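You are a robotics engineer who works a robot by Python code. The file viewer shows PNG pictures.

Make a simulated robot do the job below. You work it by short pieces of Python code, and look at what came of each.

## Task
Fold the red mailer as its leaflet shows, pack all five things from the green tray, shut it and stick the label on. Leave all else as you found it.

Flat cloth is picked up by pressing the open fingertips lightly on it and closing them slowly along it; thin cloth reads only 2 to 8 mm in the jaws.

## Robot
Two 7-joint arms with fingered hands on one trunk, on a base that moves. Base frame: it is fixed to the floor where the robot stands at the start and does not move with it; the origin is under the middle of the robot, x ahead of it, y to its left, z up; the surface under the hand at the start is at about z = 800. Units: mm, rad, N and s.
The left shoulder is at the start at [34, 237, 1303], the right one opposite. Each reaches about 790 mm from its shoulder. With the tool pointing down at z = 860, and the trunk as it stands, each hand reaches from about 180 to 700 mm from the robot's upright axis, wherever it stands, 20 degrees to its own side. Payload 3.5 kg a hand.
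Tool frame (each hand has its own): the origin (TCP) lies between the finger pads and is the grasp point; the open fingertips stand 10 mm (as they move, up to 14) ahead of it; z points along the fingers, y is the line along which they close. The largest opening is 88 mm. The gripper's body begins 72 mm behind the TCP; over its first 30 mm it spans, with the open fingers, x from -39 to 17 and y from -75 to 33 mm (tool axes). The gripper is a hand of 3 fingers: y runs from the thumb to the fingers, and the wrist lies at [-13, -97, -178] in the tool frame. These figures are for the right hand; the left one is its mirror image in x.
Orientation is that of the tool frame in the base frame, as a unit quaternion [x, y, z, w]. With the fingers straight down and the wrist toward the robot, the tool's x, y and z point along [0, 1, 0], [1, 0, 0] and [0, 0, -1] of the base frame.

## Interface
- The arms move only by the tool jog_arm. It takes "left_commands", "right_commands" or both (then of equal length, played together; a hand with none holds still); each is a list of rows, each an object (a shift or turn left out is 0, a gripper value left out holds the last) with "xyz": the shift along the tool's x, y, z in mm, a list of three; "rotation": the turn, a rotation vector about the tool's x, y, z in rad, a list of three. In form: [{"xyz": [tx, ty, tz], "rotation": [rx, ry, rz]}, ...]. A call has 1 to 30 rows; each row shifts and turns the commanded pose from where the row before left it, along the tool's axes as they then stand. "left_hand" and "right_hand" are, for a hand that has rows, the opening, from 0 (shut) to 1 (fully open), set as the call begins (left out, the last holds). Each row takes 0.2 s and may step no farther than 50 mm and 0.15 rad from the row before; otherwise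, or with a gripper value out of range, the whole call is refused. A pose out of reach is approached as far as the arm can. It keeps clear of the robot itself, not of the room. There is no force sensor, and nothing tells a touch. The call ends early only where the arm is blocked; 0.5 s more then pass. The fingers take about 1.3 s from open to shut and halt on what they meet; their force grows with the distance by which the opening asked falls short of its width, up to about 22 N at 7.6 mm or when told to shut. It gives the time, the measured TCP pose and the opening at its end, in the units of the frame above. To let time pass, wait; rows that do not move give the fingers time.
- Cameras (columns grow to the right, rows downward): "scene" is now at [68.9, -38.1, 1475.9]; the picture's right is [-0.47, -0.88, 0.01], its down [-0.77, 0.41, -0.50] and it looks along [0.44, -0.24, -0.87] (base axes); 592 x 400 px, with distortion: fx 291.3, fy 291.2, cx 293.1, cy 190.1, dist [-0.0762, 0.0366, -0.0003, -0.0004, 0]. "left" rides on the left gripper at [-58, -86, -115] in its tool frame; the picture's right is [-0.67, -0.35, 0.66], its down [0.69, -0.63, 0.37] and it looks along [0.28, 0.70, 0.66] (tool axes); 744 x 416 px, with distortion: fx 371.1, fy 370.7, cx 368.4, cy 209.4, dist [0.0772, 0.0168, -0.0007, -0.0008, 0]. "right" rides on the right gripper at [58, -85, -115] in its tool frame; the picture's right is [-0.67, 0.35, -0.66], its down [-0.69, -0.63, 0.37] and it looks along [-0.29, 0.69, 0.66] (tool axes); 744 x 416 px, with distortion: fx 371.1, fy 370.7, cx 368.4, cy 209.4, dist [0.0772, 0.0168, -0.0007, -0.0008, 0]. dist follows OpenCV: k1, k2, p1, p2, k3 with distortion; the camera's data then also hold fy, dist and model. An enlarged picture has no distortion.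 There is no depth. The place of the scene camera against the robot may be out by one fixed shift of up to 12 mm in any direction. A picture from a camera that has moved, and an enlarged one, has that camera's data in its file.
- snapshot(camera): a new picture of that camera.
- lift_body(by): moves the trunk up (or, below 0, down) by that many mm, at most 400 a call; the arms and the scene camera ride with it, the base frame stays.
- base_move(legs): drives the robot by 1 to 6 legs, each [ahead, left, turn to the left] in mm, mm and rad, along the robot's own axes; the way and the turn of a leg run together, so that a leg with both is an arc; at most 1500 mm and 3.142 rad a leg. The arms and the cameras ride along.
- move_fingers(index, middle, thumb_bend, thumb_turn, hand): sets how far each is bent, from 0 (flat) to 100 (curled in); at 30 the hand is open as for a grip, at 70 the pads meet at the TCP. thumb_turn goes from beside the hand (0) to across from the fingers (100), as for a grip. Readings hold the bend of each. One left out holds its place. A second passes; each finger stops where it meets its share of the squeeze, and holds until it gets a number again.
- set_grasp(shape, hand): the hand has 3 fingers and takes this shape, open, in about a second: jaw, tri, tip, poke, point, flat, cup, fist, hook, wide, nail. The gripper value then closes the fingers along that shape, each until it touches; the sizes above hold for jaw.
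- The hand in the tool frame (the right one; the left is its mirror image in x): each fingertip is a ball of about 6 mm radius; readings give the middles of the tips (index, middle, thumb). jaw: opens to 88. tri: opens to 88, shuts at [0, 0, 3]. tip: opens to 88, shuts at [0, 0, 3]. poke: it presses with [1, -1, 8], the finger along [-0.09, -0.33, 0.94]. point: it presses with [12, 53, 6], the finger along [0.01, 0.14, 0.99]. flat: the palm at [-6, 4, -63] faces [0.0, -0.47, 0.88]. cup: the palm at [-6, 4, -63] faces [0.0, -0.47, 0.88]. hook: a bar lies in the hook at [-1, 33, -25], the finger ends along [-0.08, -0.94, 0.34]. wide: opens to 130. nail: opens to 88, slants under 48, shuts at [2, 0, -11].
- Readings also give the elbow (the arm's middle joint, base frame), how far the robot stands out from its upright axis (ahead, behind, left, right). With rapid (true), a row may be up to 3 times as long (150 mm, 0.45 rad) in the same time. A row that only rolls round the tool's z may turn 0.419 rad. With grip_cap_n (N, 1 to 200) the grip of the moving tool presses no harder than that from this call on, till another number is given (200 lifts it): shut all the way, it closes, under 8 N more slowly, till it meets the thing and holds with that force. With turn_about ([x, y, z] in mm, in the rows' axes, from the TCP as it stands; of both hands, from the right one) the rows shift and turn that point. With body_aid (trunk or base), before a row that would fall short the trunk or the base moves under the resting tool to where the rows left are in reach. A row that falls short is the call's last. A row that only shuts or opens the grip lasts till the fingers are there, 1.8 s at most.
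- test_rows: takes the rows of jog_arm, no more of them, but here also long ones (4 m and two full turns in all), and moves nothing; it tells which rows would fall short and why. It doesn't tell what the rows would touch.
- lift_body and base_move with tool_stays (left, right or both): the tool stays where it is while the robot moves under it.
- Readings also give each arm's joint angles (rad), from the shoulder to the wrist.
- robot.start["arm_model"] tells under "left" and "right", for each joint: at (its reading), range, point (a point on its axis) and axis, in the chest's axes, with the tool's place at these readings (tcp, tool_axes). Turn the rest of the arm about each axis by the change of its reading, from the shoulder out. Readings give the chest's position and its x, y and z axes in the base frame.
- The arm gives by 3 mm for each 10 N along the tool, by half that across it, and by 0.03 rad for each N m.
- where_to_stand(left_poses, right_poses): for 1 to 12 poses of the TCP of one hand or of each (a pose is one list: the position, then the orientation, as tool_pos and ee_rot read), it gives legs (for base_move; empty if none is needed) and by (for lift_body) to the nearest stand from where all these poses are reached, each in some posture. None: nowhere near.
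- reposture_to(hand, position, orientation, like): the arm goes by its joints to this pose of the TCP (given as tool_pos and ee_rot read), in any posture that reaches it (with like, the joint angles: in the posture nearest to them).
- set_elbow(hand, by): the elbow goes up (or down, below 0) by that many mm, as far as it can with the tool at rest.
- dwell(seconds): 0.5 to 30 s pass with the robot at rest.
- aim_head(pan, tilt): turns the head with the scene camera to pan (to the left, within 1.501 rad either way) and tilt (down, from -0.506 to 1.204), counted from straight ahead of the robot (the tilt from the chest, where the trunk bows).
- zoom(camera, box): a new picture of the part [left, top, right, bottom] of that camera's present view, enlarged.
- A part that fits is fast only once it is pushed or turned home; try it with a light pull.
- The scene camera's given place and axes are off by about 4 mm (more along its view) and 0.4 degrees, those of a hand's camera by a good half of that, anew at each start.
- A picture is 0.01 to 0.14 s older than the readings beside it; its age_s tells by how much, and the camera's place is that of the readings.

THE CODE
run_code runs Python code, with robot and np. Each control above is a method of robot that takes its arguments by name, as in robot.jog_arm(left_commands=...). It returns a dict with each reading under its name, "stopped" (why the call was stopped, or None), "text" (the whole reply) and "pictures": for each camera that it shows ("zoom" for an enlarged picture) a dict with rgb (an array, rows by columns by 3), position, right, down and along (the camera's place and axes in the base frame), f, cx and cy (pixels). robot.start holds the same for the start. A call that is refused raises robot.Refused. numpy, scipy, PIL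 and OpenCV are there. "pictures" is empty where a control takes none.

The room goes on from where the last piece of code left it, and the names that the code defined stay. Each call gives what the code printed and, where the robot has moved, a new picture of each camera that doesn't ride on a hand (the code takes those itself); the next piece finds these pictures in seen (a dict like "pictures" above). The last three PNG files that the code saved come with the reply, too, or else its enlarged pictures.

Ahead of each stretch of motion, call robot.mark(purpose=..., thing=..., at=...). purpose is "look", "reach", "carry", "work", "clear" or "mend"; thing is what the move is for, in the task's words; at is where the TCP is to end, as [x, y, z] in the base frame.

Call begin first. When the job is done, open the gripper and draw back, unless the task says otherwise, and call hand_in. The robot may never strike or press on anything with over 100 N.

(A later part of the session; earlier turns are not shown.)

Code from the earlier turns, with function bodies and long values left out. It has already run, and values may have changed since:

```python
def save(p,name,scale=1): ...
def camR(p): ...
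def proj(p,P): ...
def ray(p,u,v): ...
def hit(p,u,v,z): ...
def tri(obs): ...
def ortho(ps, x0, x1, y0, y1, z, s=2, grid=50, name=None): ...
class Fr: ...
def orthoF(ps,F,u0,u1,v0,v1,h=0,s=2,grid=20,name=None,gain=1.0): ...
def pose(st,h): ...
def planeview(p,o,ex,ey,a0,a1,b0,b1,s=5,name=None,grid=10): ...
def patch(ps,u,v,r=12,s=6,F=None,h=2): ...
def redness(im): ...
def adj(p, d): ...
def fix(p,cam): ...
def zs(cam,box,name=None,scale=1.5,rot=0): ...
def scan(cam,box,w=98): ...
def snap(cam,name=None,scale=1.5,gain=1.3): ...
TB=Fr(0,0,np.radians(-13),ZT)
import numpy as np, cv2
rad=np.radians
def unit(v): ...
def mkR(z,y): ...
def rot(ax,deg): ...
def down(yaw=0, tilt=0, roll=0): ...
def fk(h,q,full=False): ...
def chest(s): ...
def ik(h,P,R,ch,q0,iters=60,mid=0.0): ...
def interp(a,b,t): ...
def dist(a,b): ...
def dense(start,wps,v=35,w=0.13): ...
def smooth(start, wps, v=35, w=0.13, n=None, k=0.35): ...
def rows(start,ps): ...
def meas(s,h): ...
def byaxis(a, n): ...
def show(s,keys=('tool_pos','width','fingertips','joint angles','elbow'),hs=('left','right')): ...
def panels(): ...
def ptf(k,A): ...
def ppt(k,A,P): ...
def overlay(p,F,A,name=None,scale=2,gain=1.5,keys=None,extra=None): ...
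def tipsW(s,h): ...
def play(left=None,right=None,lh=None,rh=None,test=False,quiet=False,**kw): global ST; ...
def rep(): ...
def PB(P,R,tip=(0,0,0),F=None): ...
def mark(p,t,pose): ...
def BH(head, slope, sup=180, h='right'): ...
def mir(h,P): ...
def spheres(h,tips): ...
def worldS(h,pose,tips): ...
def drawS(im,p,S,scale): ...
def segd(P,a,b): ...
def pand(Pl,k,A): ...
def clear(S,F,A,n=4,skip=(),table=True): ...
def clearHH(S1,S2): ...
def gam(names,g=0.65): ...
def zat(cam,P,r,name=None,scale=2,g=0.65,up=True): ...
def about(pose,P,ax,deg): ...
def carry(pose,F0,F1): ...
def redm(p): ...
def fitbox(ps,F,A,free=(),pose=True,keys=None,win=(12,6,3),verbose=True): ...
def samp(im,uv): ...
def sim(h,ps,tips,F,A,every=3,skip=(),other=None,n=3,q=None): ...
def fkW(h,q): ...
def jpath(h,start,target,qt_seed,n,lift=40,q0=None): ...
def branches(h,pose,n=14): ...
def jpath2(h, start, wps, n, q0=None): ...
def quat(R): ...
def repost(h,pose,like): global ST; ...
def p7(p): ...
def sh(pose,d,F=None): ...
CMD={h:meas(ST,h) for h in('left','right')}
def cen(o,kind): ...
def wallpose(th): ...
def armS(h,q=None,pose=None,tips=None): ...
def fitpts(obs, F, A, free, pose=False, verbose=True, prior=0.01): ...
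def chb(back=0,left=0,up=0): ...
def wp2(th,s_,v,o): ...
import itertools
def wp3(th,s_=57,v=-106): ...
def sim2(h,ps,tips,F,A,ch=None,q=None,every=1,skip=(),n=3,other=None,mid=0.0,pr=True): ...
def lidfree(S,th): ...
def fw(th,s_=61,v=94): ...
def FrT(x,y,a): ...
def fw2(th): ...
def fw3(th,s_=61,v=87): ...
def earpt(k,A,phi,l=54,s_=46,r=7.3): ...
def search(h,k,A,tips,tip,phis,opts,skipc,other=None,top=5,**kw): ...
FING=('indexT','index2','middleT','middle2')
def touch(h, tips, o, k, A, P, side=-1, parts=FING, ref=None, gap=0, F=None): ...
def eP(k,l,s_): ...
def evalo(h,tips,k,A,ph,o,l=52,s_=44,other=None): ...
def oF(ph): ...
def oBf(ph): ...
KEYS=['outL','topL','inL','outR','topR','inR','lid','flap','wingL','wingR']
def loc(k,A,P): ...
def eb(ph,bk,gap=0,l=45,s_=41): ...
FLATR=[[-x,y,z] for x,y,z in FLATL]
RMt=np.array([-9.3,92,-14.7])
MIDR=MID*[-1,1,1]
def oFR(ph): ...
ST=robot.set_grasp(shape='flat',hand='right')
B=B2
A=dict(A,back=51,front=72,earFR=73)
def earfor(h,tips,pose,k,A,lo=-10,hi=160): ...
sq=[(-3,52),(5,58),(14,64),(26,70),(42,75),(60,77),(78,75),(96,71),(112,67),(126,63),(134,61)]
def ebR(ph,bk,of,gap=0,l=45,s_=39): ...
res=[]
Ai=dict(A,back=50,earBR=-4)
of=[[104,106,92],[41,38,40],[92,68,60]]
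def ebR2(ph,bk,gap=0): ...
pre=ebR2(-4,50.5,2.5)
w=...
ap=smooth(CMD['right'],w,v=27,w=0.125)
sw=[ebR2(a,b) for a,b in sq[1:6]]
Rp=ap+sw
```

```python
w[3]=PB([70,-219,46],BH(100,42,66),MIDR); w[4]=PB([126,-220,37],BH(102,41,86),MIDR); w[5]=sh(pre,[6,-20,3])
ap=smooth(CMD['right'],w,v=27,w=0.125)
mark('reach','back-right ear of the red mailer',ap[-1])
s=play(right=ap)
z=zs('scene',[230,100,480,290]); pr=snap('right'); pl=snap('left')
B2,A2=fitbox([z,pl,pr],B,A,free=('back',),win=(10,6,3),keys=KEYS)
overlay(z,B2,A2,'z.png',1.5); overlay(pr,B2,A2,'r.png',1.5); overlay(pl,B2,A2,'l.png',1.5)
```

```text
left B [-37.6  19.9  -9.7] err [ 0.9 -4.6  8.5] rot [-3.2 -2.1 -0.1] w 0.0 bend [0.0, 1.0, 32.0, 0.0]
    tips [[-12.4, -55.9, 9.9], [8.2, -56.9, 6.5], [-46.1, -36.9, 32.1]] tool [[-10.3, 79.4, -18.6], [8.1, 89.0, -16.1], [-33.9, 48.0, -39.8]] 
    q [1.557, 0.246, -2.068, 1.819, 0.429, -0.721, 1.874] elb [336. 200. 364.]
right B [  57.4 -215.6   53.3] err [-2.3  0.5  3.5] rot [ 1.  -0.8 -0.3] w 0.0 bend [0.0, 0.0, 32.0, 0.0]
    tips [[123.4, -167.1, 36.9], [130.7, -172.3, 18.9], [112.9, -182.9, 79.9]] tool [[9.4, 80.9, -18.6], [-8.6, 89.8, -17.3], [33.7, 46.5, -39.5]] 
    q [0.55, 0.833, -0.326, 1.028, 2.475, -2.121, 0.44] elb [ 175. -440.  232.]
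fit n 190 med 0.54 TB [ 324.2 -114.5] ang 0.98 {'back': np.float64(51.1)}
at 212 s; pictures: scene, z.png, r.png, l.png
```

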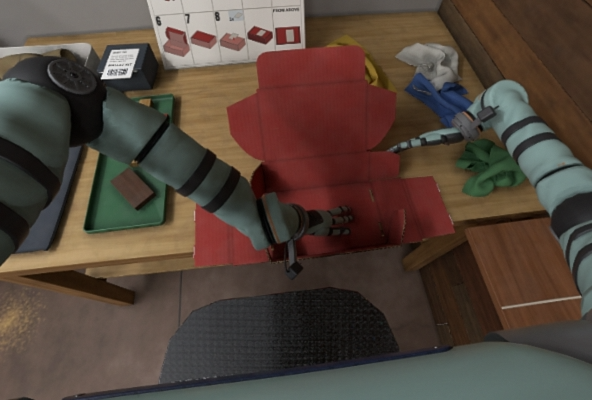

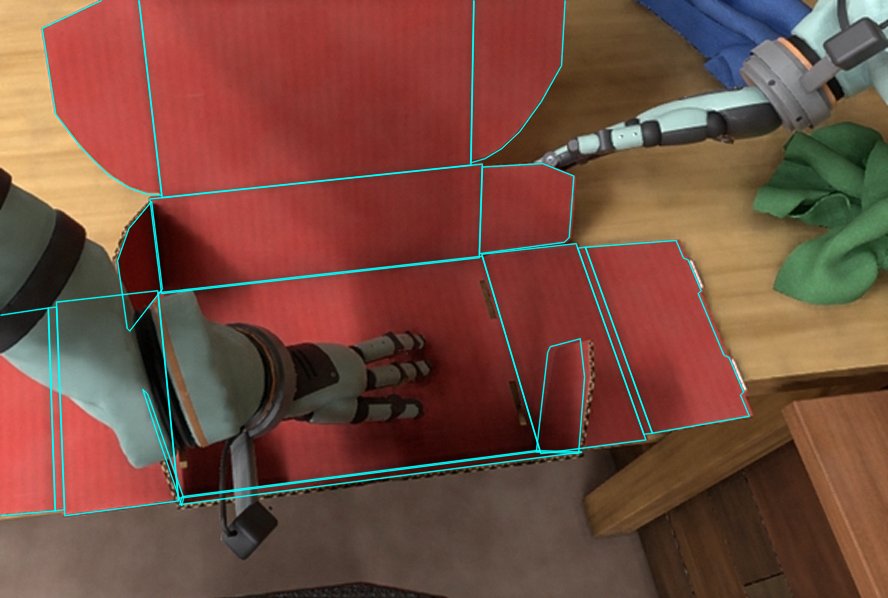

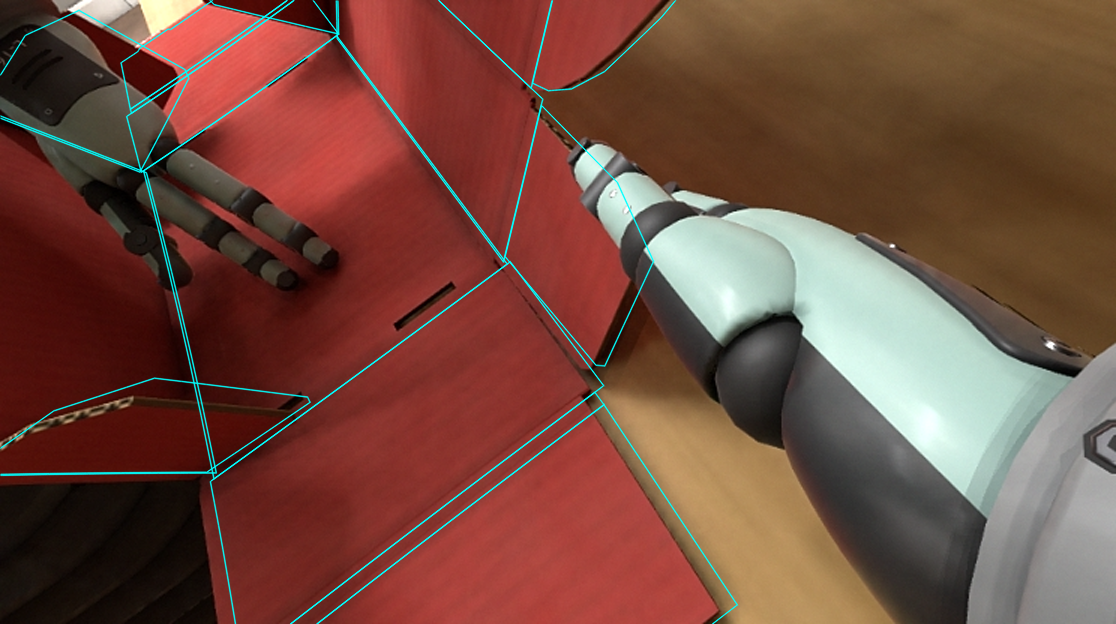

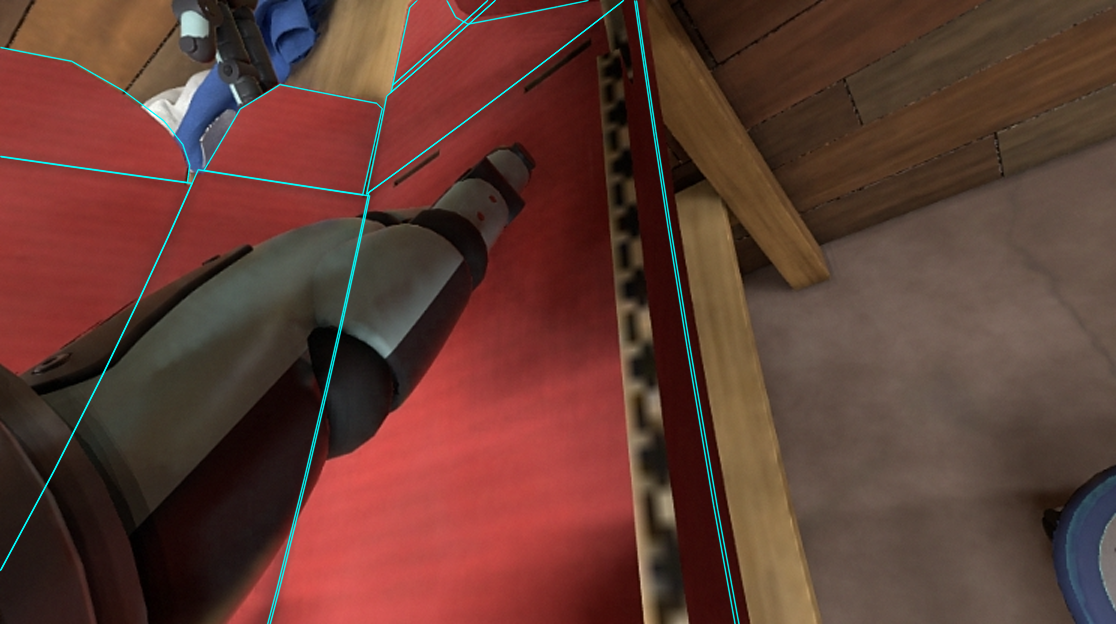

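```python
sw=[sh(ebR2(a,b),[1,0,-2.5]) for a,b in sq[1:]]
print(max(dist(a,b)[1] for a,b in zip(sw,sw[1:])))
mark('work','back-right ear of the red mailer',sw[-1])
s=play(right=sw)
z=zs('scene',[230,100,480,290]); pr=snap('right'); pl=snap('left')
B2,A2=fitbox([z,pl],B,dict(A,earBR=128),free=('back',),win=(14,8,3),keys=KEYS)
overlay(z,B2,A2,'z.png',1.5); overlay(pr,B2,A2,'r.png',1.5); overlay(pl,B2,A2,'l.png',1.5)
```

```text
0.13685690982102713
left B [-37.4  19.8  -9.9] err [ 1.1 -4.7  8.3] rot [-3.2 -2.1 -0.1] w 0.0 bend [0.0, 1.0, 32.0, 0.0]
    tips [[-12.2, -55.8, 9.4], [9.0, -56.1, 6.8], [-45.9, -36.9, 31.9]] tool [[-10.3, 79.2, -18.3], [8.9, 88.5, -16.6], [-33.9, 48.0, -39.8]] 
    q [1.559, 0.246, -2.068, 1.819, 0.431, -0.719, 1.873] elb [336. 200. 364.]
right B [  -7.8 -156.7   51.7] err [-1.3  0.2  3.8] rot [ 1.2 -0.9 -0.5] w 80.6 bend [0.0, 0.0, 32.0, 0.0]
    tips [[51.8, -99.8, 67.4], [63.8, -100.8, 51.4], [26.4, -120.1, 100.1]] tool [[9.3, 80.8, -20.7], [-8.2, 89.2, -15.6], [33.7, 46.5, -39.5]] 
    q [0.148, 0.738, -0.047, 1.656, 2.231, -1.904, 0.204] elb [  72. -440.  177.]
fit n 172 med 0.42 TB [ 324.3 -114.9] ang 1.03 {'back': np.float64(56.6)}
at 214 s; pictures: scene, z.png, r.png, l.png
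```

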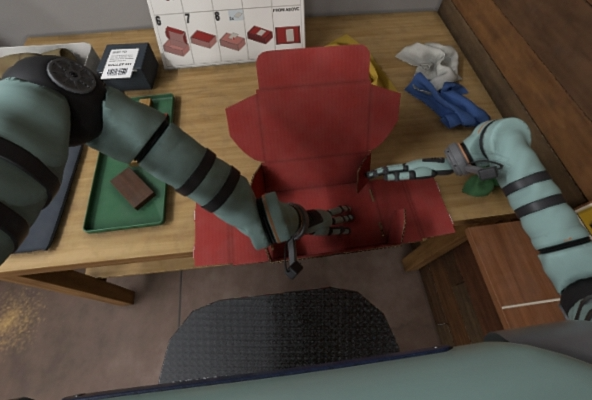

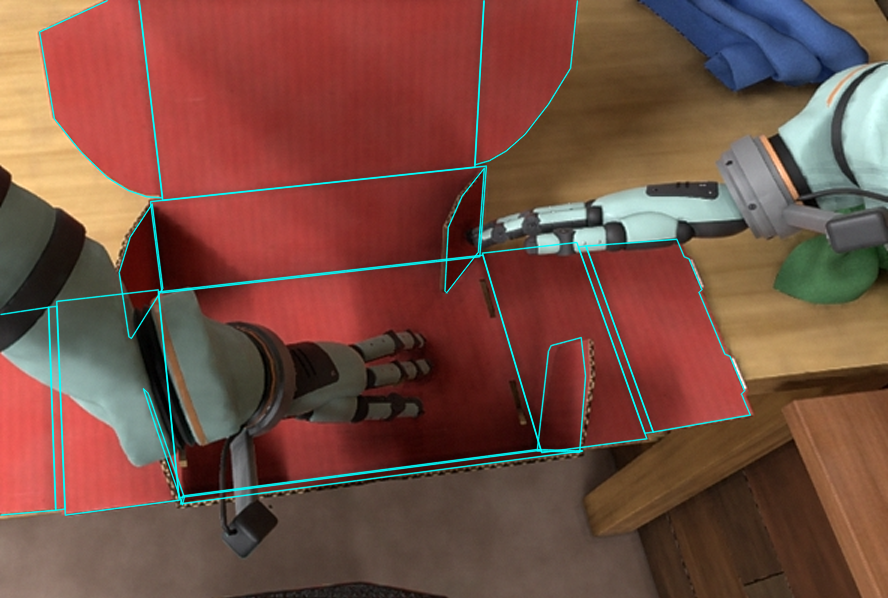

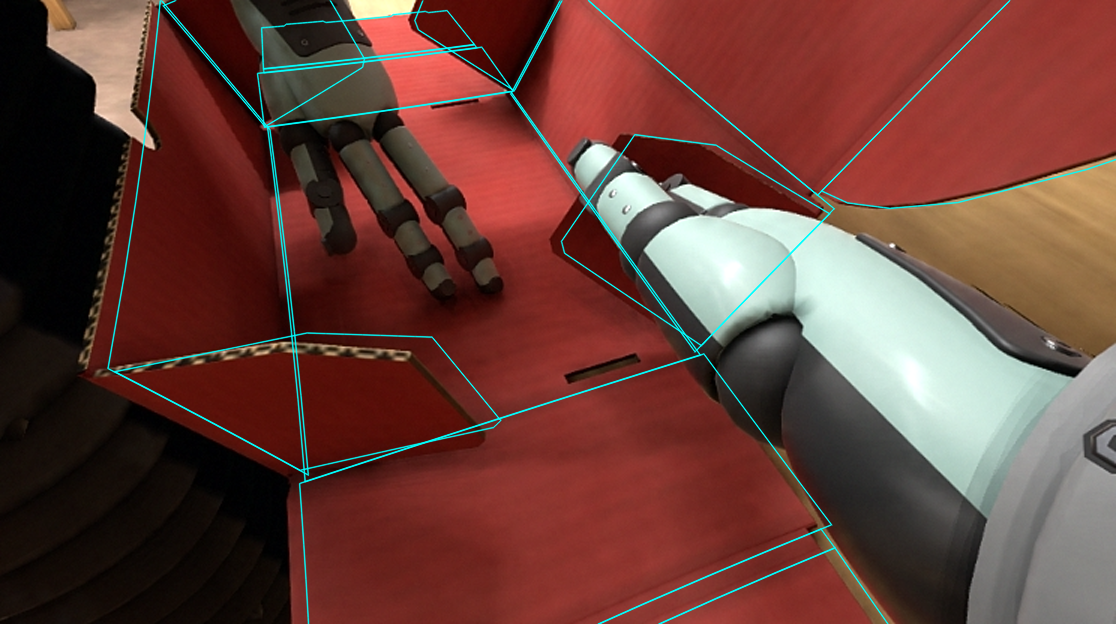

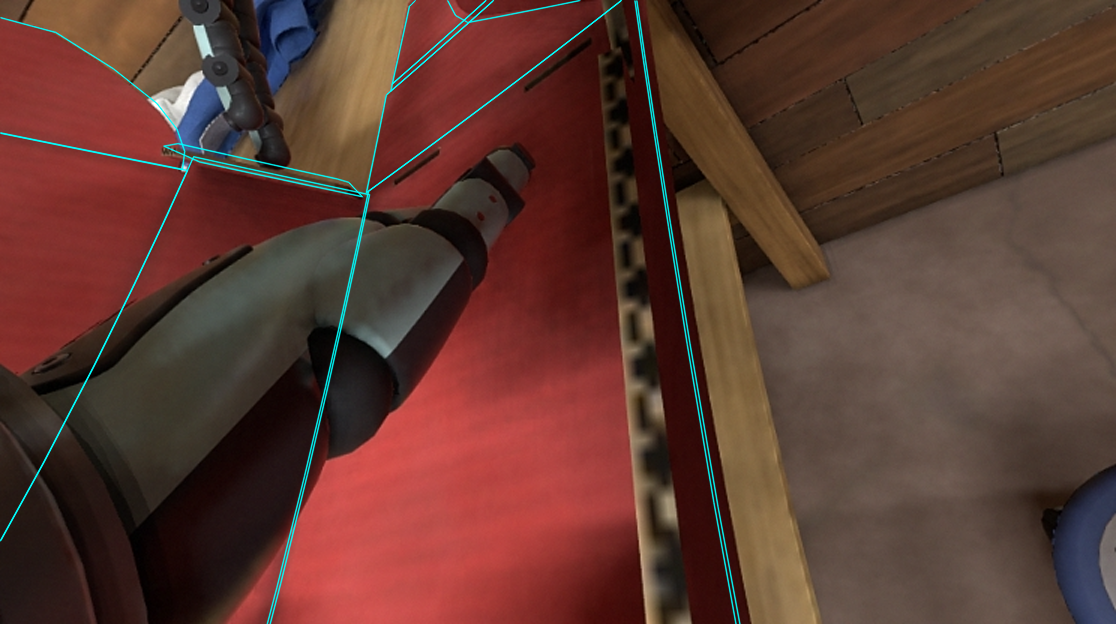

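```python
B=FrT(324.3,-114.8,1.0); A=dict(A,back=54,front=70,earFR=71,earBR=72,earFL=75,earBL=70,lid=-1.5)
print([B.l(TB.w([281,y,0])).round(0) for y in(-400,-300,0,150)])
def sidep(h,al,u,s_,o,tip,F=None,r=7.3):
    sg=-1 if h=='right' else 1; t=rad(al)-np.arcsin(r/s_)
    return PB([u,sg*(123.1+s_*np.cos(t)),1.1+s_*np.sin(t)],BH(*o,h),tip,F)
KA=[0,20,40,60,90]
def liftR(al):
    f=lambda y:np.interp(al,KA,y)
    return sidep('right',al,f([-65,-61,-47,-32,-15]),f([63,63,63,63,62]),[f([32,42,57,71,85]),f([33,32,29,26,22]),f([12,18,20,14,4])],RMt)
f0=liftR(0)
w=[PB([45,-140,62],BH(90,40,52),MIDR),PB([5,-195,62],BH(78,38,38),MIDR),PB([-62,-205,42],BH(52,35,20),MIDR),sh(f0,[-32,-12,20]),sh(f0,[-29,-10,-6]),sh(f0,[-3,-1,-13])]
ap=smooth(CMD['right'],w,v=26,w=0.125)
als=[2,11,21,31,41,51,61,71,81,88,91]
sw=[liftR(a) for a in als]
Rp=ap+sw
As=[A]*len(ap)+[dict(A,outR=a,earFR=np.interp(a,[40,88],[71,90]),earBR=np.interp(a,[50,88],[72,90])) for a in als]
print(max(dist(a,b)[1] for a,b in zip(Rp,Rp[1:])))
qr,SS=sim2('right',Rp,FLATR,B,As,every=1)
def cab(S):
    T=TB.l(np.array([x[0] for x in S])); d=np.linalg.norm(np.c_[np.maximum(T[:,0]-266,0),np.maximum(T[:,1]+428,0),np.maximum(T[:,2]-5,0)],axis=1)-[x[1] for x in S]; return S[d.argmin()][2],int(d.min())
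print([cab(S) for S in SS[8:]])
play(right=Rp,test=True)
```

```text
[array([ -48., -284.,    0.]), array([ -47., -184.,    0.]), array([-41., 116.,   0.]), array([-39., 266.,   0.])]
0.15612751581134388
0 [ 0.15  0.75 -0.04  1.62  2.24 -1.94  0.15] e0/0 elb [  72. -442.  184.] wr [ 359. -432.  183.] [('earBR:middle2', -7), ('earBR:index2', -2), ('earBR:index1', 2)] 
1 [ 0.11  0.77  0.02  1.61  2.28 -1.96  0.06] e0/0 elb [  61. -448.  188.] wr [ 348. -456.  185.] [('earBR:middleT', -5), ('earBR:index2', -3), ('earBR:middle2', -2)] 
2 [ 0.04  0.77  0.1   1.62  2.28 -1.96 -0.04] e0/0 elb [  40. -450.  187.] wr [ 325. -478.  184.] [('earBR:middleT', 8), ('earBR:indexT', 10), ('earBR:middle2', 15)] 
3 [-0.05  0.75  0.19  1.64  2.28 -1.96 -0.14] e0/0 elb [  15. -449.  185.] wr [ 298. -499.  179.] [('earBR:middleT', 27), ('earBR:indexT', 33), ('earBR:middle2', 37)] 
4 [-0.15  0.69  0.3   1.69  2.24 -1.92 -0.24] e0/0 elb [ -18. -438.  178.] wr [ 260. -512.  172.] [('earFR:indexT', 41), ('outR:middleT', 44), ('topR:middleT', 45)] 
5 [-0.27  0.59  0.4   1.78  2.16 -1.86 -0.33] e0/0 elb [ -57. -414.  167.] wr [ 214. -510.  163.] [('topR:middleT', 39), ('outR:middleT', 39), ('inR:middleT', 40)] 
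6 [-0.37  0.46  0.48  1.86  2.09 -1.81 -0.43] e0/0 elb [ -92. -382.  158.] wr [ 169. -503.  152.] [('topR:middleT', 34), ('inR:middleT', 34), ('outR:middleT', 34)] 
7 [-0.45  0.32  0.55  1.92  2.02 -1.76 -0.54] e0/0 elb [-121. -342.  153.] wr [ 125. -490.  140.] [('inR:middleT', 27), ('topR:middleT', 27), ('outR:middleT', 28)] 
8 [-0.52  0.17  0.59  1.98  1.94 -1.7  -0.64] e0/0 elb [-143. -298.  151.] wr [  86. -470.  127.] [('topR:middleT', 19), ('inR:middleT', 19), ('outR:middleT', 19)] 
9 [-0.58  0.02  0.63  2.02  1.88 -1.64 -0.76] e0/0 elb [-156. -250.  152.] wr [  50. -446.  114.] [('outR:middleT', 12), ('topR:middleT', 15), ('inR:middleT', 15)] 
10 [-0.59 -0.07  0.65  1.98  1.84 -1.61 -0.86] e0/0 elb [-154. -225.  151.] wr [  35. -433.   92.] [('outR:middleT', 10), ('topR:middleT', 14), ('inR:middleT', 15)] 
11 [-0.53 -0.08  0.64  1.94  1.78 -1.59 -0.88] e0/0 elb [-139. -222.  142.] wr [  52. -427.   78.] [('outR:middle2', 8), ('outR:middleT', 10), ('topR:middle2', 11)] 
12 [-0.51 -0.09  0.63  1.93  1.75 -1.58 -0.88] e0/0 elb [-132. -221.  138.] wr [  62. -423.   75.] [('outR:middle2', 7), ('topR:middle2', 9), ('outR:index2', 9)] 
13 [-0.52 -0.07  0.62  1.98  1.77 -1.6  -0.81] e0/0 elb [-135. -227.  140.] wr [  67. -425.   90.] [('outR:middle2', -5), ('outR:indexT', -2), ('topR:middle2', -2)] 
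14 [-0.51  0.01  0.6   1.97  1.83 -1.64 -0.74] e0/0 elb [-135. -251.  140.] wr [  78. -439.   98.] [('outR:middle2', -5), ('outR:indexT', -5), ('topR:middle2', -2)] 
15 [-0.49  0.1   0.58  1.96  1.91 -1.69 -0.66] e0/0 elb [-133. -277.  141.] wr [  91. -452.  107.] [('outR:indexT', -6), ('topR:middle2', -2), ('outR:middle2', -2)] 
16 [-0.44  0.22  0.54  1.89  2.02 -1.76 -0.64] e0/0 elb [-119. -312.  141.] wr [ 118. -471.  112.] [('outR:index2', -6), ('outR:indexT', -6), ('topR:index2', -1)] 
17 [-0.38  0.32  0.5   1.83  2.13 -1.83 -0.62] e0/0 elb [-100. -343.  143.] wr [ 147. -486.  115.] [('outR:indexT', -7), ('outR:index2', -7), ('topR:index2', -6)] 
18 [-0.31  0.41  0.45  1.75  2.22 -1.91 -0.67] e0/0 elb [ -74. -367.  144.] wr [ 181. -497.  117.] [('outR:indexT', -4), ('topR:index2', -2), ('outR:index2', -2)] 
19 [-0.22  0.47  0.4   1.66  2.3  -1.99 -0.72] e0/0 elb [ -45. -386.  146.] wr [ 216. -502.  117.] [('outR:indexT', 0), ('outR:middleT', 1), ('topR:indexT', 4)] 
20 [-0.15  0.5   0.35  1.61  2.36 -2.05 -0.76] e0/0 elb [ -23. -393.  146.] wr [ 242. -501.  117.] [('outR:middleT', 1), ('outR:indexT', 3), ('topR:indexT', 6)] 
21 [-0.07  0.52  0.3   1.54  2.41 -2.11 -0.81] e0/0 elb [   1. -398.  146.] wr [ 269. -496.  114.] [('outR:middleT', 1), ('outR:indexT', 6), ('topR:middleT', 7)] 
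22 [-0.02  0.54  0.26  1.49  2.44 -2.15 -0.85] e0/0 elb [  19. -399.  146.] wr [ 289. -491.  112.] [('outR:middleT', 1), ('earFR:middleT', 7), ('topR:middleT', 8)] 
23 [-0.01  0.54  0.25  1.48  2.45 -2.15 -0.87] e0/0 elb [  23. -401.  147.] wr [ 295. -489.  111.] [('outR:middleT', 1), ('earFR:middleT', 5), ('topR:middleT', 8)] 
[('palm', 36), ('flange', 35), ('flange', 19), ('flange', 10), ('flange', 11), ('flange', 21), ('flange', 25), ('flange', 30), ('flange', 34), ('flange', 39), ('flange', 42), ('flange', 44), ('flange', 45), ('flange', 46), ('cam', 44), ('cam', 43)]
every row is in reach
right fingertips at the last pose, as now bent (base frame): [[225.0, -313.0, 866.0], [246.0, -310.0, 865.0], [190.0, -342.0, 865.0]]
at 214 s; pictures: scene
```

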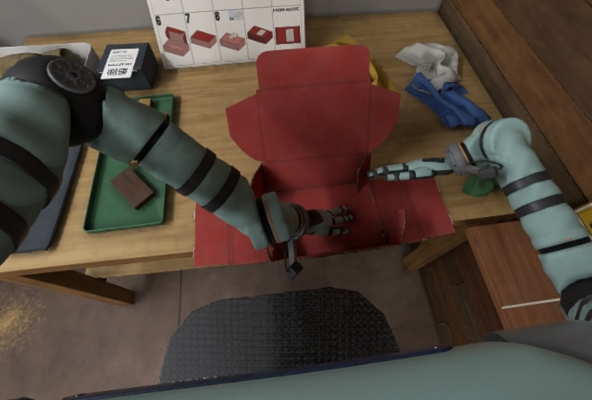

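```python
def liftR(al,gap=0):
    f=lambda y:np.interp(al,KA,y)
    o=[f([25,36,52,68,84]),f([33,32,29,26,22]),f([-4,-14,-14,-8,0])]
    return touch('right',FLATR,o,'outR',dict(A,outR=al),[f([-69,-64,-51,-36,-15]),-(123.1+f([58,59,60,60,60]))],gap=gap)
f0=liftR(0)
print(B.l(f0[0]+np.array(FLATR)@f0[1].T).round(0))
w=[PB([45,-140,62],BH(90,40,52),MIDR),PB([5,-195,62],BH(76,38,34),MIDR),PB([-62,-200,42],BH(48,35,10),MIDR),sh(f0,[-36,-12,26]),sh(f0,[-33,-10,0]),sh(f0,[-4,-1,-8])]
ap=smooth(CMD['right'],w,v=26,w=0.125)
als=[2,10,19,28,37,46,55,64,73,81,87,90]
sw=[liftR(a) for a in als]
up=[PB([-9,-132,80],BH(87,17,0),MIDR),PB([-3,-135,100],BH(89,12,0),MIDR),PB([0,-137,114],BH(90,8,0),MIDR),PB([0,-137,118],BH(90,7,0),MIDR)]
Rp=ap+sw+up
As=[A]*len(ap)+[dict(A,outR=a,earFR=np.interp(a,[40,88],[71,90]),earBR=np.interp(a,[50,88],[72,90])) for a in als]+[dict(A,outR=a,topR=b,inR=b,earFR=80,earBR=80) for a,b in((86,3),(76,14),(69,21),(68,22))]
print(len(Rp),max(dist(a,b)[1] for a,b in zip(Rp,Rp[1:])))
qr,SS=sim2('right',Rp,FLATR,B,As,pr=False)
for i in range(7,len(Rp)): print(i,clear(SS[i],B,As[i],2),clear([x for x in SS[i] if x[2] not in FING],B,As[i],2),cab(SS[i]))
play(right=Rp,test=True)
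```

```text
[[ -78. -175.  -14.]
 [ -60. -187.  -13.]
 [-124. -169.   -7.]]
29 0.14469904459667518
7 [('topR:middleT', 28), ('inR:middleT', 28)] [('inR:middle1', 46), ('topR:middle1', 56)] ('palm', 43)
8 [('topR:middleT', 18), ('outR:middleT', 19)] [('inR:middle1', 47), ('topR:middle1', 53)] ('palm', 39)
9 [('outR:middleT', 10), ('topR:middleT', 12)] [('inR:middle1', 55), ('outR:middle1', 57)] ('flange', 35)
10 [('outR:middleT', 8), ('topR:middleT', 12)] [('inR:middle1', 55), ('outR:middle1', 55)] ('flange', 19)
11 [('outR:middle2', 9), ('topR:middle2', 10)] [('outR:middle1', 34), ('inR:middle1', 35)] ('flange', 14)
12 [('outR:middle2', 8), ('topR:middle2', 9)] [('outR:middle1', 23), ('inR:middle1', 24)] ('flange', 15)
13 [('outR:middle2', 0), ('topR:middle2', 0)] [('outR:middle1', 19), ('inR:middle1', 19)] ('flange', 20)
14 [('inR:middle2', -1), ('topR:middle2', -1)] [('inR:middle1', 14), ('topR:middle1', 17)] ('flange', 18)
15 [('inR:middle2', -1), ('outR:index2', 0)] [('inR:middle1', 9), ('topR:middle1', 16)] ('flange', 26)
16 [('outR:index2', 0), ('topR:index2', 3)] [('inR:middle1', 7), ('inR:index1', 16)] ('cam', 19)
17 [('outR:middleT', 0), ('outR:index2', 1)] [('inR:index1', 12), ('inR:middle1', 12)] ('cam', 22)
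18 [('outR:middleT', 0), ('outR:indexT', 3)] [('inR:index1', 16), ('topR:index1', 20)] ('cam', 25)
19 [('outR:middleT', 0), ('outR:indexT', 3)] [('inR:index1', 25), ('outR:thumbT', 26)] ('cam', 29)
20 [('outR:middleT', 0), ('outR:indexT', 5)] [('outR:thumbT', 31), ('topR:thumbT', 31)] ('cam', 32)
21 [('outR:middleT', 0), ('outR:indexT', 6)] [('outR:thumbT', 36), ('topR:thumbT', 37)] ('cam', 34)
22 [('outR:middleT', 0), ('outR:indexT', 6)] [('table:thumb1', 39), ('outR:thumbT', 40)] ('cam', 36)
23 [('outR:middleT', 0), ('outR:indexT', 7)] [('table:thumb1', 40), ('outR:thumbT', 43)] ('cam', 36)
24 [('outR:middleT', 0), ('outR:indexT', 7)] [('table:thumb1', 40), ('outR:thumbT', 44)] ('cam', 36)
25 [('topR:middleT', -4), ('inR:middleT', -4)] [('earFR:thumbT', 34), ('topR:thumbT', 36)] ('cam', 37)
26 [('inR:indexT', -7), ('inR:middle2', -4)] [('inR:thumbT', 30), ('topR:thumbT', 30)] ('cam', 39)
27 [('inR:indexT', -5), ('inR:middleT', -3)] [('inR:thumbT', 29), ('topR:thumbT', 32)] ('cam', 39)
28 [('inR:middleT', -4), ('inR:indexT', -3)] [('inR:thumbT', 29), ('topR:thumbT', 34)] ('cam', 40)
every row is in reach
right fingertips at the last pose, as now bent (base frame): [[249.0, -322.0, 919.0], [270.0, -317.0, 921.0], [218.0, -352.0, 907.0]]
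at 214 s; pictures: scene
```

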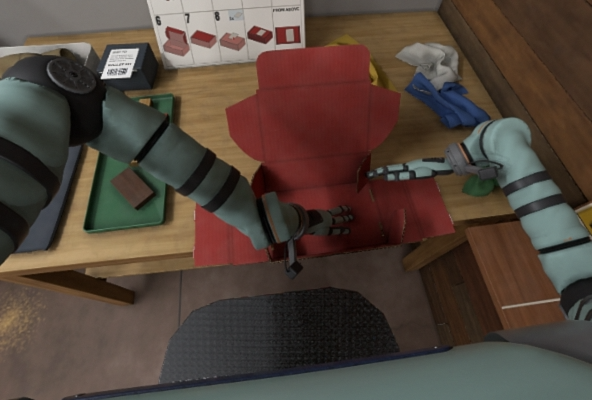

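```python
dR=np.array([-3,0,-2.5])
w=[PB([45,-140,62],BH(90,40,52),MIDR),PB([5,-195,62],BH(76,38,34),MIDR),PB([-64,-200,42],BH(48,35,10),MIDR),sh(f0,[-39,-12,24]),sh(f0,[-36,-10,-3]),sh(f0,[-7,-1,-10])]
ap=smooth(CMD['right'],w,v=26,w=0.125)
sw=[sh(liftR(a),dR) for a in als]
Rp=ap+sw[:4]
mark('work','right side wall of the red mailer',Rp[-1])
s=play(right=Rp)
z=zs('scene',[230,100,500,300]); pr=snap('right'); pl=snap('left')
B2,A2=fitbox([z,pr],B,dict(A,outR=28),free=('back','outR'),win=(14,8,3),keys=KEYS)
overlay(z,B2,A2,'z.png',1.5); overlay(pr,B2,A2,'r.png',1.5); overlay(pl,B2,A2,'l.png',1.5)
```

```text
left B [-37.1  20.3  -9.9] err [ 1.  -4.4  8.3] rot [-3.1 -2.3 -0. ] w 0.0 bend [0.0, 0.0, 32.0, 0.0]
    tips [[-11.3, -57.1, 12.0], [9.3, -55.5, 6.8], [-45.7, -36.5, 31.8]] tool [[-10.6, 81.2, -20.9], [8.9, 88.5, -16.6], [-33.9, 48.0, -39.8]] 
    q [1.56, 0.248, -2.068, 1.82, 0.433, -0.721, 1.874] elb [340. 200. 366.]
right B [-102.8 -240.8  -27.3] err [-0.9  2.3  1.6] rot [ 1.  -0.6 -0.3] w 80.6 bend [0.0, 1.0, 32.0, 0.0]
    tips [[-72.9, -177.1, 18.4], [-52.9, -183.0, 18.5], [-117.1, -190.2, 18.4]] tool [[9.3, 80.8, -20.7], [-9.3, 87.5, -14.0], [33.7, 46.5, -39.5]] 
    q [-0.531, 0.363, 0.382, 1.888, 1.965, -1.325, -1.321] elb [-139. -350.  166.]
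fit n 139 med 0.5 TB [ 323.3 -113.4] ang 0.65 {'back': np.float64(56.3), 'outR': np.float64(28.1)}
at 218 s; pictures: scene, z.png, r.png, l.png
```

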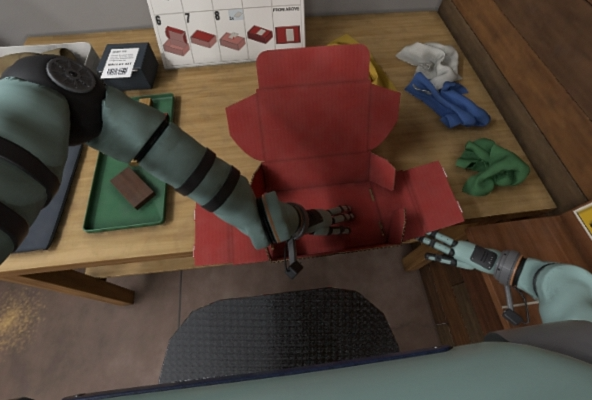

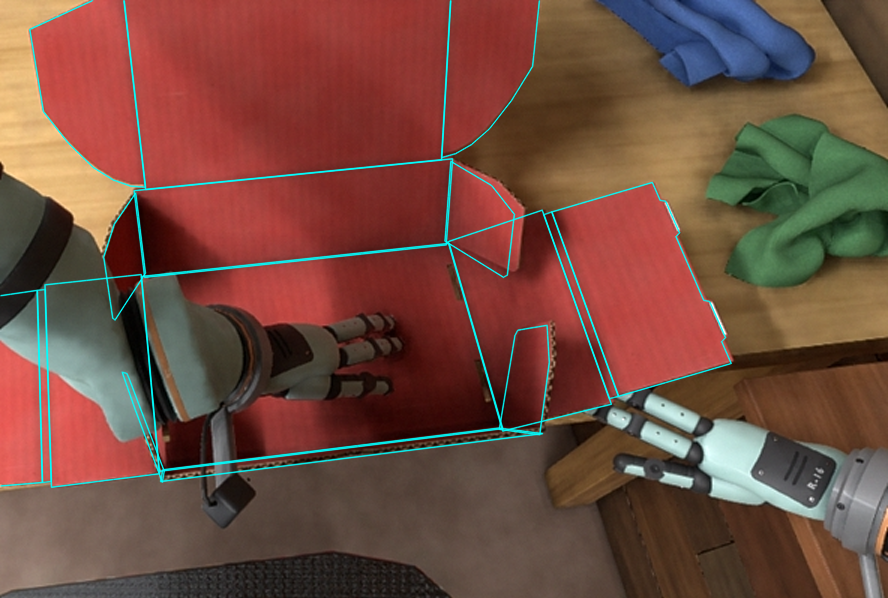

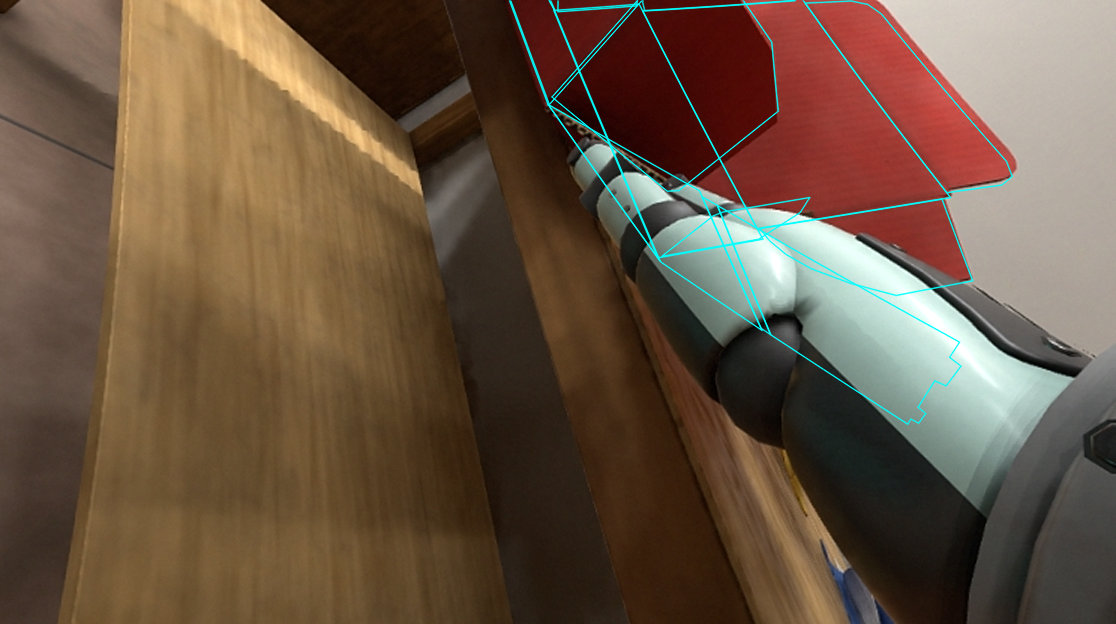

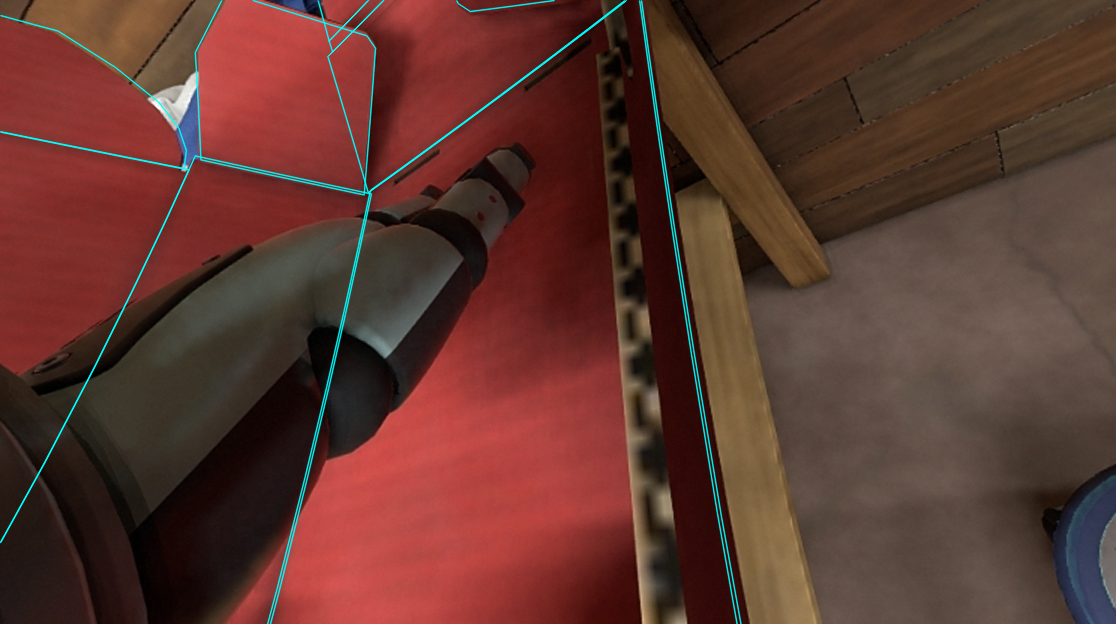

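```python
A=dict(A,back=56,earBR=67,earFR=69)
Rp=[sh(liftR(a),[-3*(90-a)/60,-1,-2]) for a in (35,44,53,62,71,79,85,88)]
print(max(dist(a,b)[1] for a,b in zip([CMD['right']]+Rp,Rp)))
mark('work','right side wall of the red mailer',Rp[-1])
s=play(right=Rp)
z=zs('scene',[230,100,500,300]); pr=snap('right'); pl=snap('left')
B2,A2=fitbox([z,pr],B,dict(A,outR=88,earBR=88,earFR=88),free=('back','outR'),win=(14,8,3),keys=KEYS)
overlay(z,B2,A2,'z.png',1.5); overlay(pr,B2,A2,'r.png',1.5); overlay(pl,B2,A2,'l.png',1.5)
```

```text
0.11927267281807781
left B [-36.9  20.1 -10. ] err [ 1.2 -4.7  8.2] rot [-3.3 -2.2 -0.1] w 0.0 bend [0.0, 0.0, 32.0, 0.0]
    tips [[-10.3, -57.8, 12.0], [9.3, -55.8, 6.9], [-45.6, -36.6, 31.8]] tool [[-10.0, 82.0, -20.8], [8.9, 88.5, -16.6], [-33.9, 48.0, -39.8]] 
    q [1.559, 0.248, -2.066, 1.82, 0.429, -0.721, 1.874] elb [338. 198. 366.]
right B [ -23.1 -202.4    3.3] err [0.6 1.4 2.7] rot [ 1.1 -0.7 -0.5] w 80.6 bend [0.0, 0.0, 32.0, 0.0]
    tips [[-26.0, -142.6, 62.6], [-7.4, -135.2, 64.7], [-55.0, -178.2, 60.4]] tool [[9.5, 81.0, -21.1], [-8.0, 90.3, -17.7], [33.7, 46.5, -39.5]] 
    q [-0.033, 0.74, 0.03, 1.471, 2.503, -1.799, -1.178] elb [  21. -444.  178.]
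fit n 170 med 0.52 TB [ 323.8 -113.8] ang 0.82 {'back': np.float64(56.2), 'outR': np.float64(85.2)}
at 221 s; pictures: scene, z.png, r.png, l.png
```

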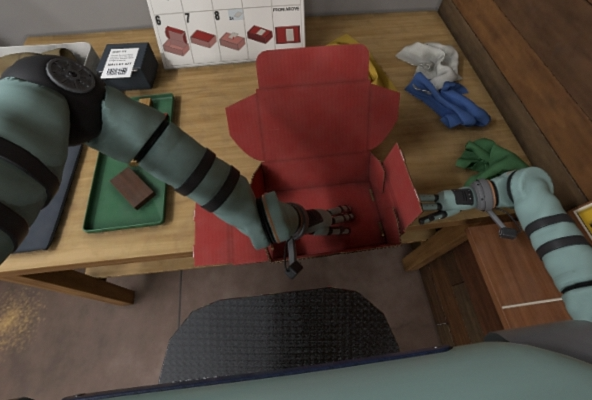

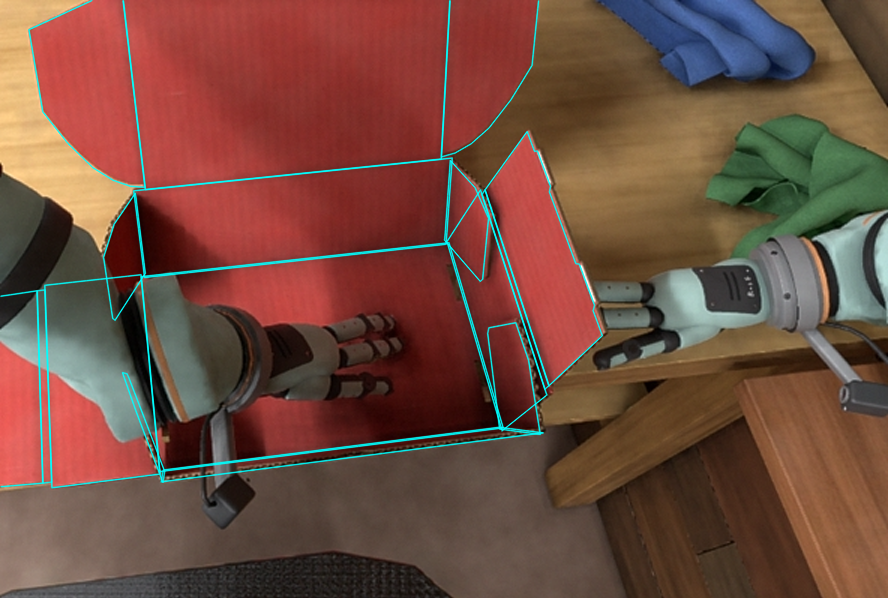

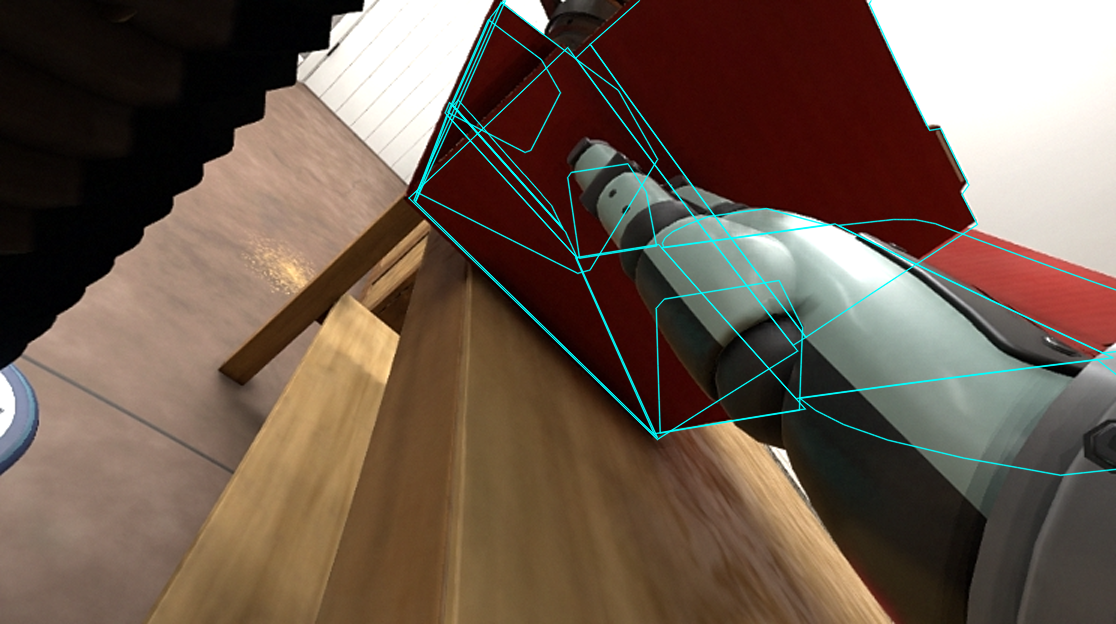

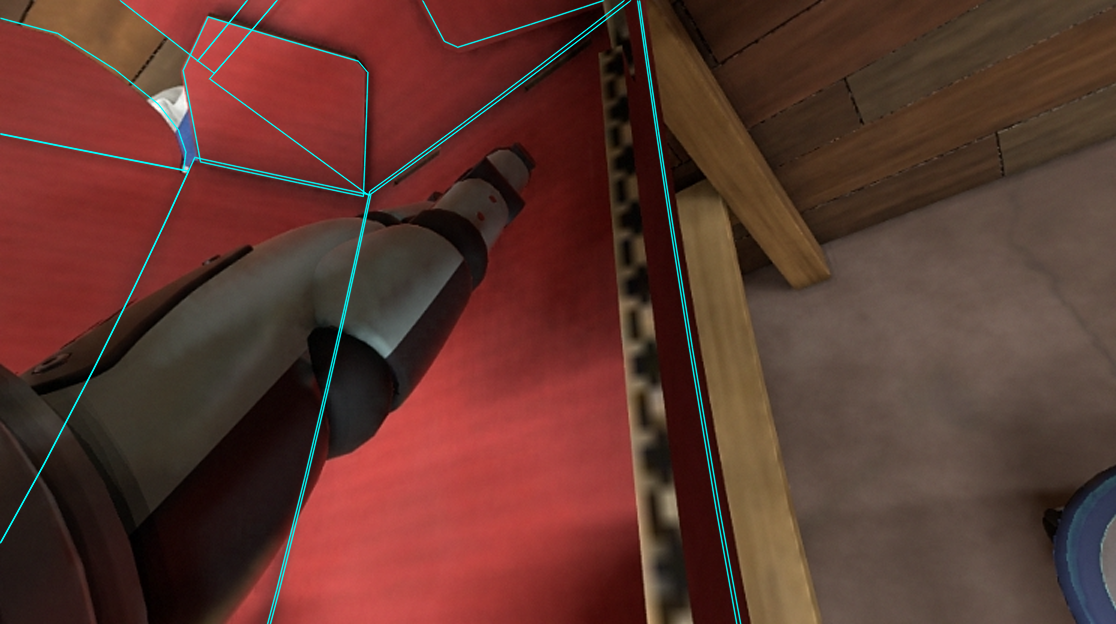

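```python
B=FrT(324.0,-114.2,0.9)
up=[PB([-11,-135,76],BH(86,19,0),MIDR),PB([-6,-135,95],BH(88,14,0),MIDR),PB([-1,-135,113],BH(90,9,0),MIDR),PB([2,-134,124],BH(90,6,0),MIDR),PB([2,-133,127],BH(90,5,0),MIDR)]
mark('work','right inner wall of the red mailer',up[-1])
s=play(right=up,grip_cap_n=12,quiet=True)
ST=robot.move_fingers(index=11,middle=15,thumb_bend=70,thumb_turn=100,hand='right'); rep()
z=zs('scene',[230,100,500,300]); pr=snap('right'); pl=snap('left')
B2,A2=fitbox([z,pr],B,dict(A,outR=72,topR=18,inR=18,earBR=80,earFR=80),free=('back','outR','inR'),win=(14,8,3),keys=KEYS)
overlay(z,B2,A2,'z.png',1.5); overlay(pr,B2,A2,'r.png',1.5)
```

```text
left B [-36.7  19.4  -9.8] err [ 1.2 -4.7  8.4] rot [-3.2 -2.3 -0. ] w 0.0 bend [0.0, 0.0, 32.0, 0.0]
    tips [[-9.8, -58.4, 12.2], [10.0, -56.5, 6.4], [-45.2, -37.3, 32.0]] tool [[-10.0, 82.0, -20.8], [9.0, 88.7, -15.9], [-33.9, 48.0, -39.8]] 
    q [1.557, 0.248, -2.068, 1.819, 0.428, -0.717, 1.873] elb [336. 198. 362.]
right B [   0.3 -178.6   55.2] err [-1.8 -0.7  2.8] rot [ 1.1 -0.7 -0.5] w 43.6 bend [10.0, 0.0, 79.0, 16.0]
    tips [[-8.7, -137.9, 114.6], [9.1, -129.3, 129.9], [-47.2, -180.7, 106.3]] tool [[8.7, 71.4, -9.9], [-9.2, 88.4, -13.5], [46.9, 36.6, -36.6]] 
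    q [0.131, 0.668, 0.042, 1.302, 2.868, -2.136, -1.005] elb [  67. -429.  168.]
fit n 158 med 0.5 TB [ 324.1 -114.4] ang 0.9 {'back': np.float64(55.6), 'outR': np.float64(84.9), 'inR': np.float64(-7.7)}
at 223 s; pictures: scene, z.png, r.png
```

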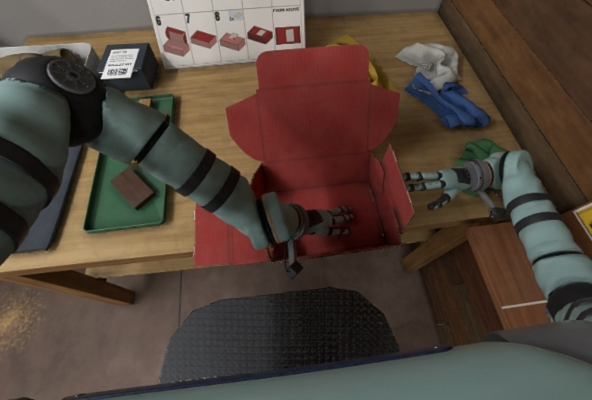

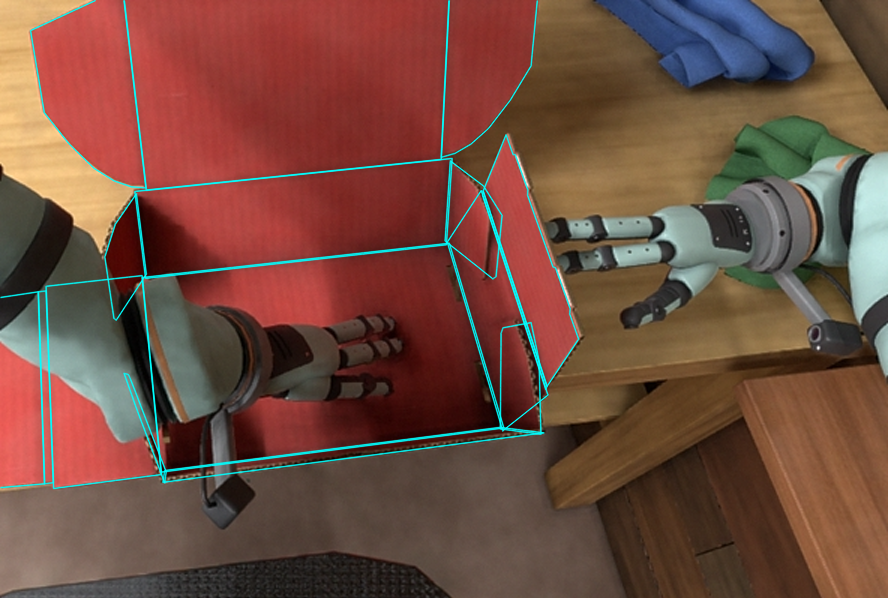

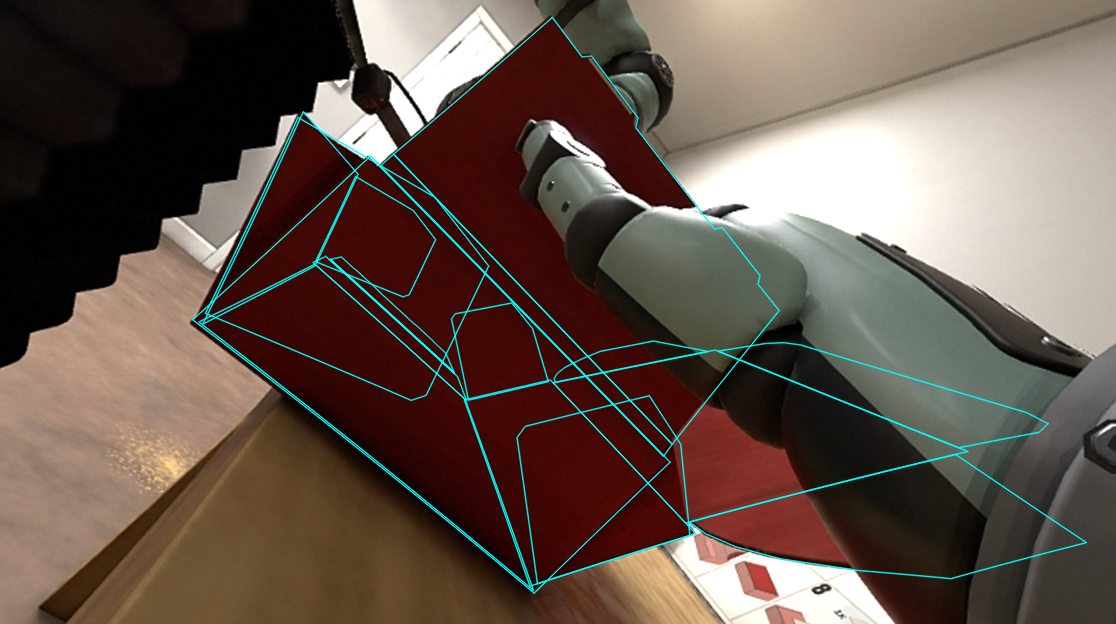

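```python
for i in range(3):
    ST=robot.dwell(seconds=1.0); print(ST['time_s'],ST['right_bend'],ST['right_fingertips'])
    if ST['right_bend'][3]>92: break
z=zs('scene',[230,100,500,300],'z.png'); pr=snap('right','r.png',1.5,1.5)
```

```text
224.3 [11.0, 0.0, 90.0, 28.0] [[8.7, 71.4, -9.9], [-9.2, 88.4, -13.5], [53.1, 16.6, -23.3]]
225.3 [12.0, 0.0, 76.0, 31.0] [[8.7, 71.4, -9.9], [-9.2, 88.4, -13.5], [58.8, 1.4, -21.2]]
226.3 [12.0, 0.0, 75.0, 32.0] [[8.7, 71.4, -9.9], [-9.2, 88.4, -13.5], [59.8, -0.2, -19.7]]
at 226 s; pictures: scene, z.png, r.png
```

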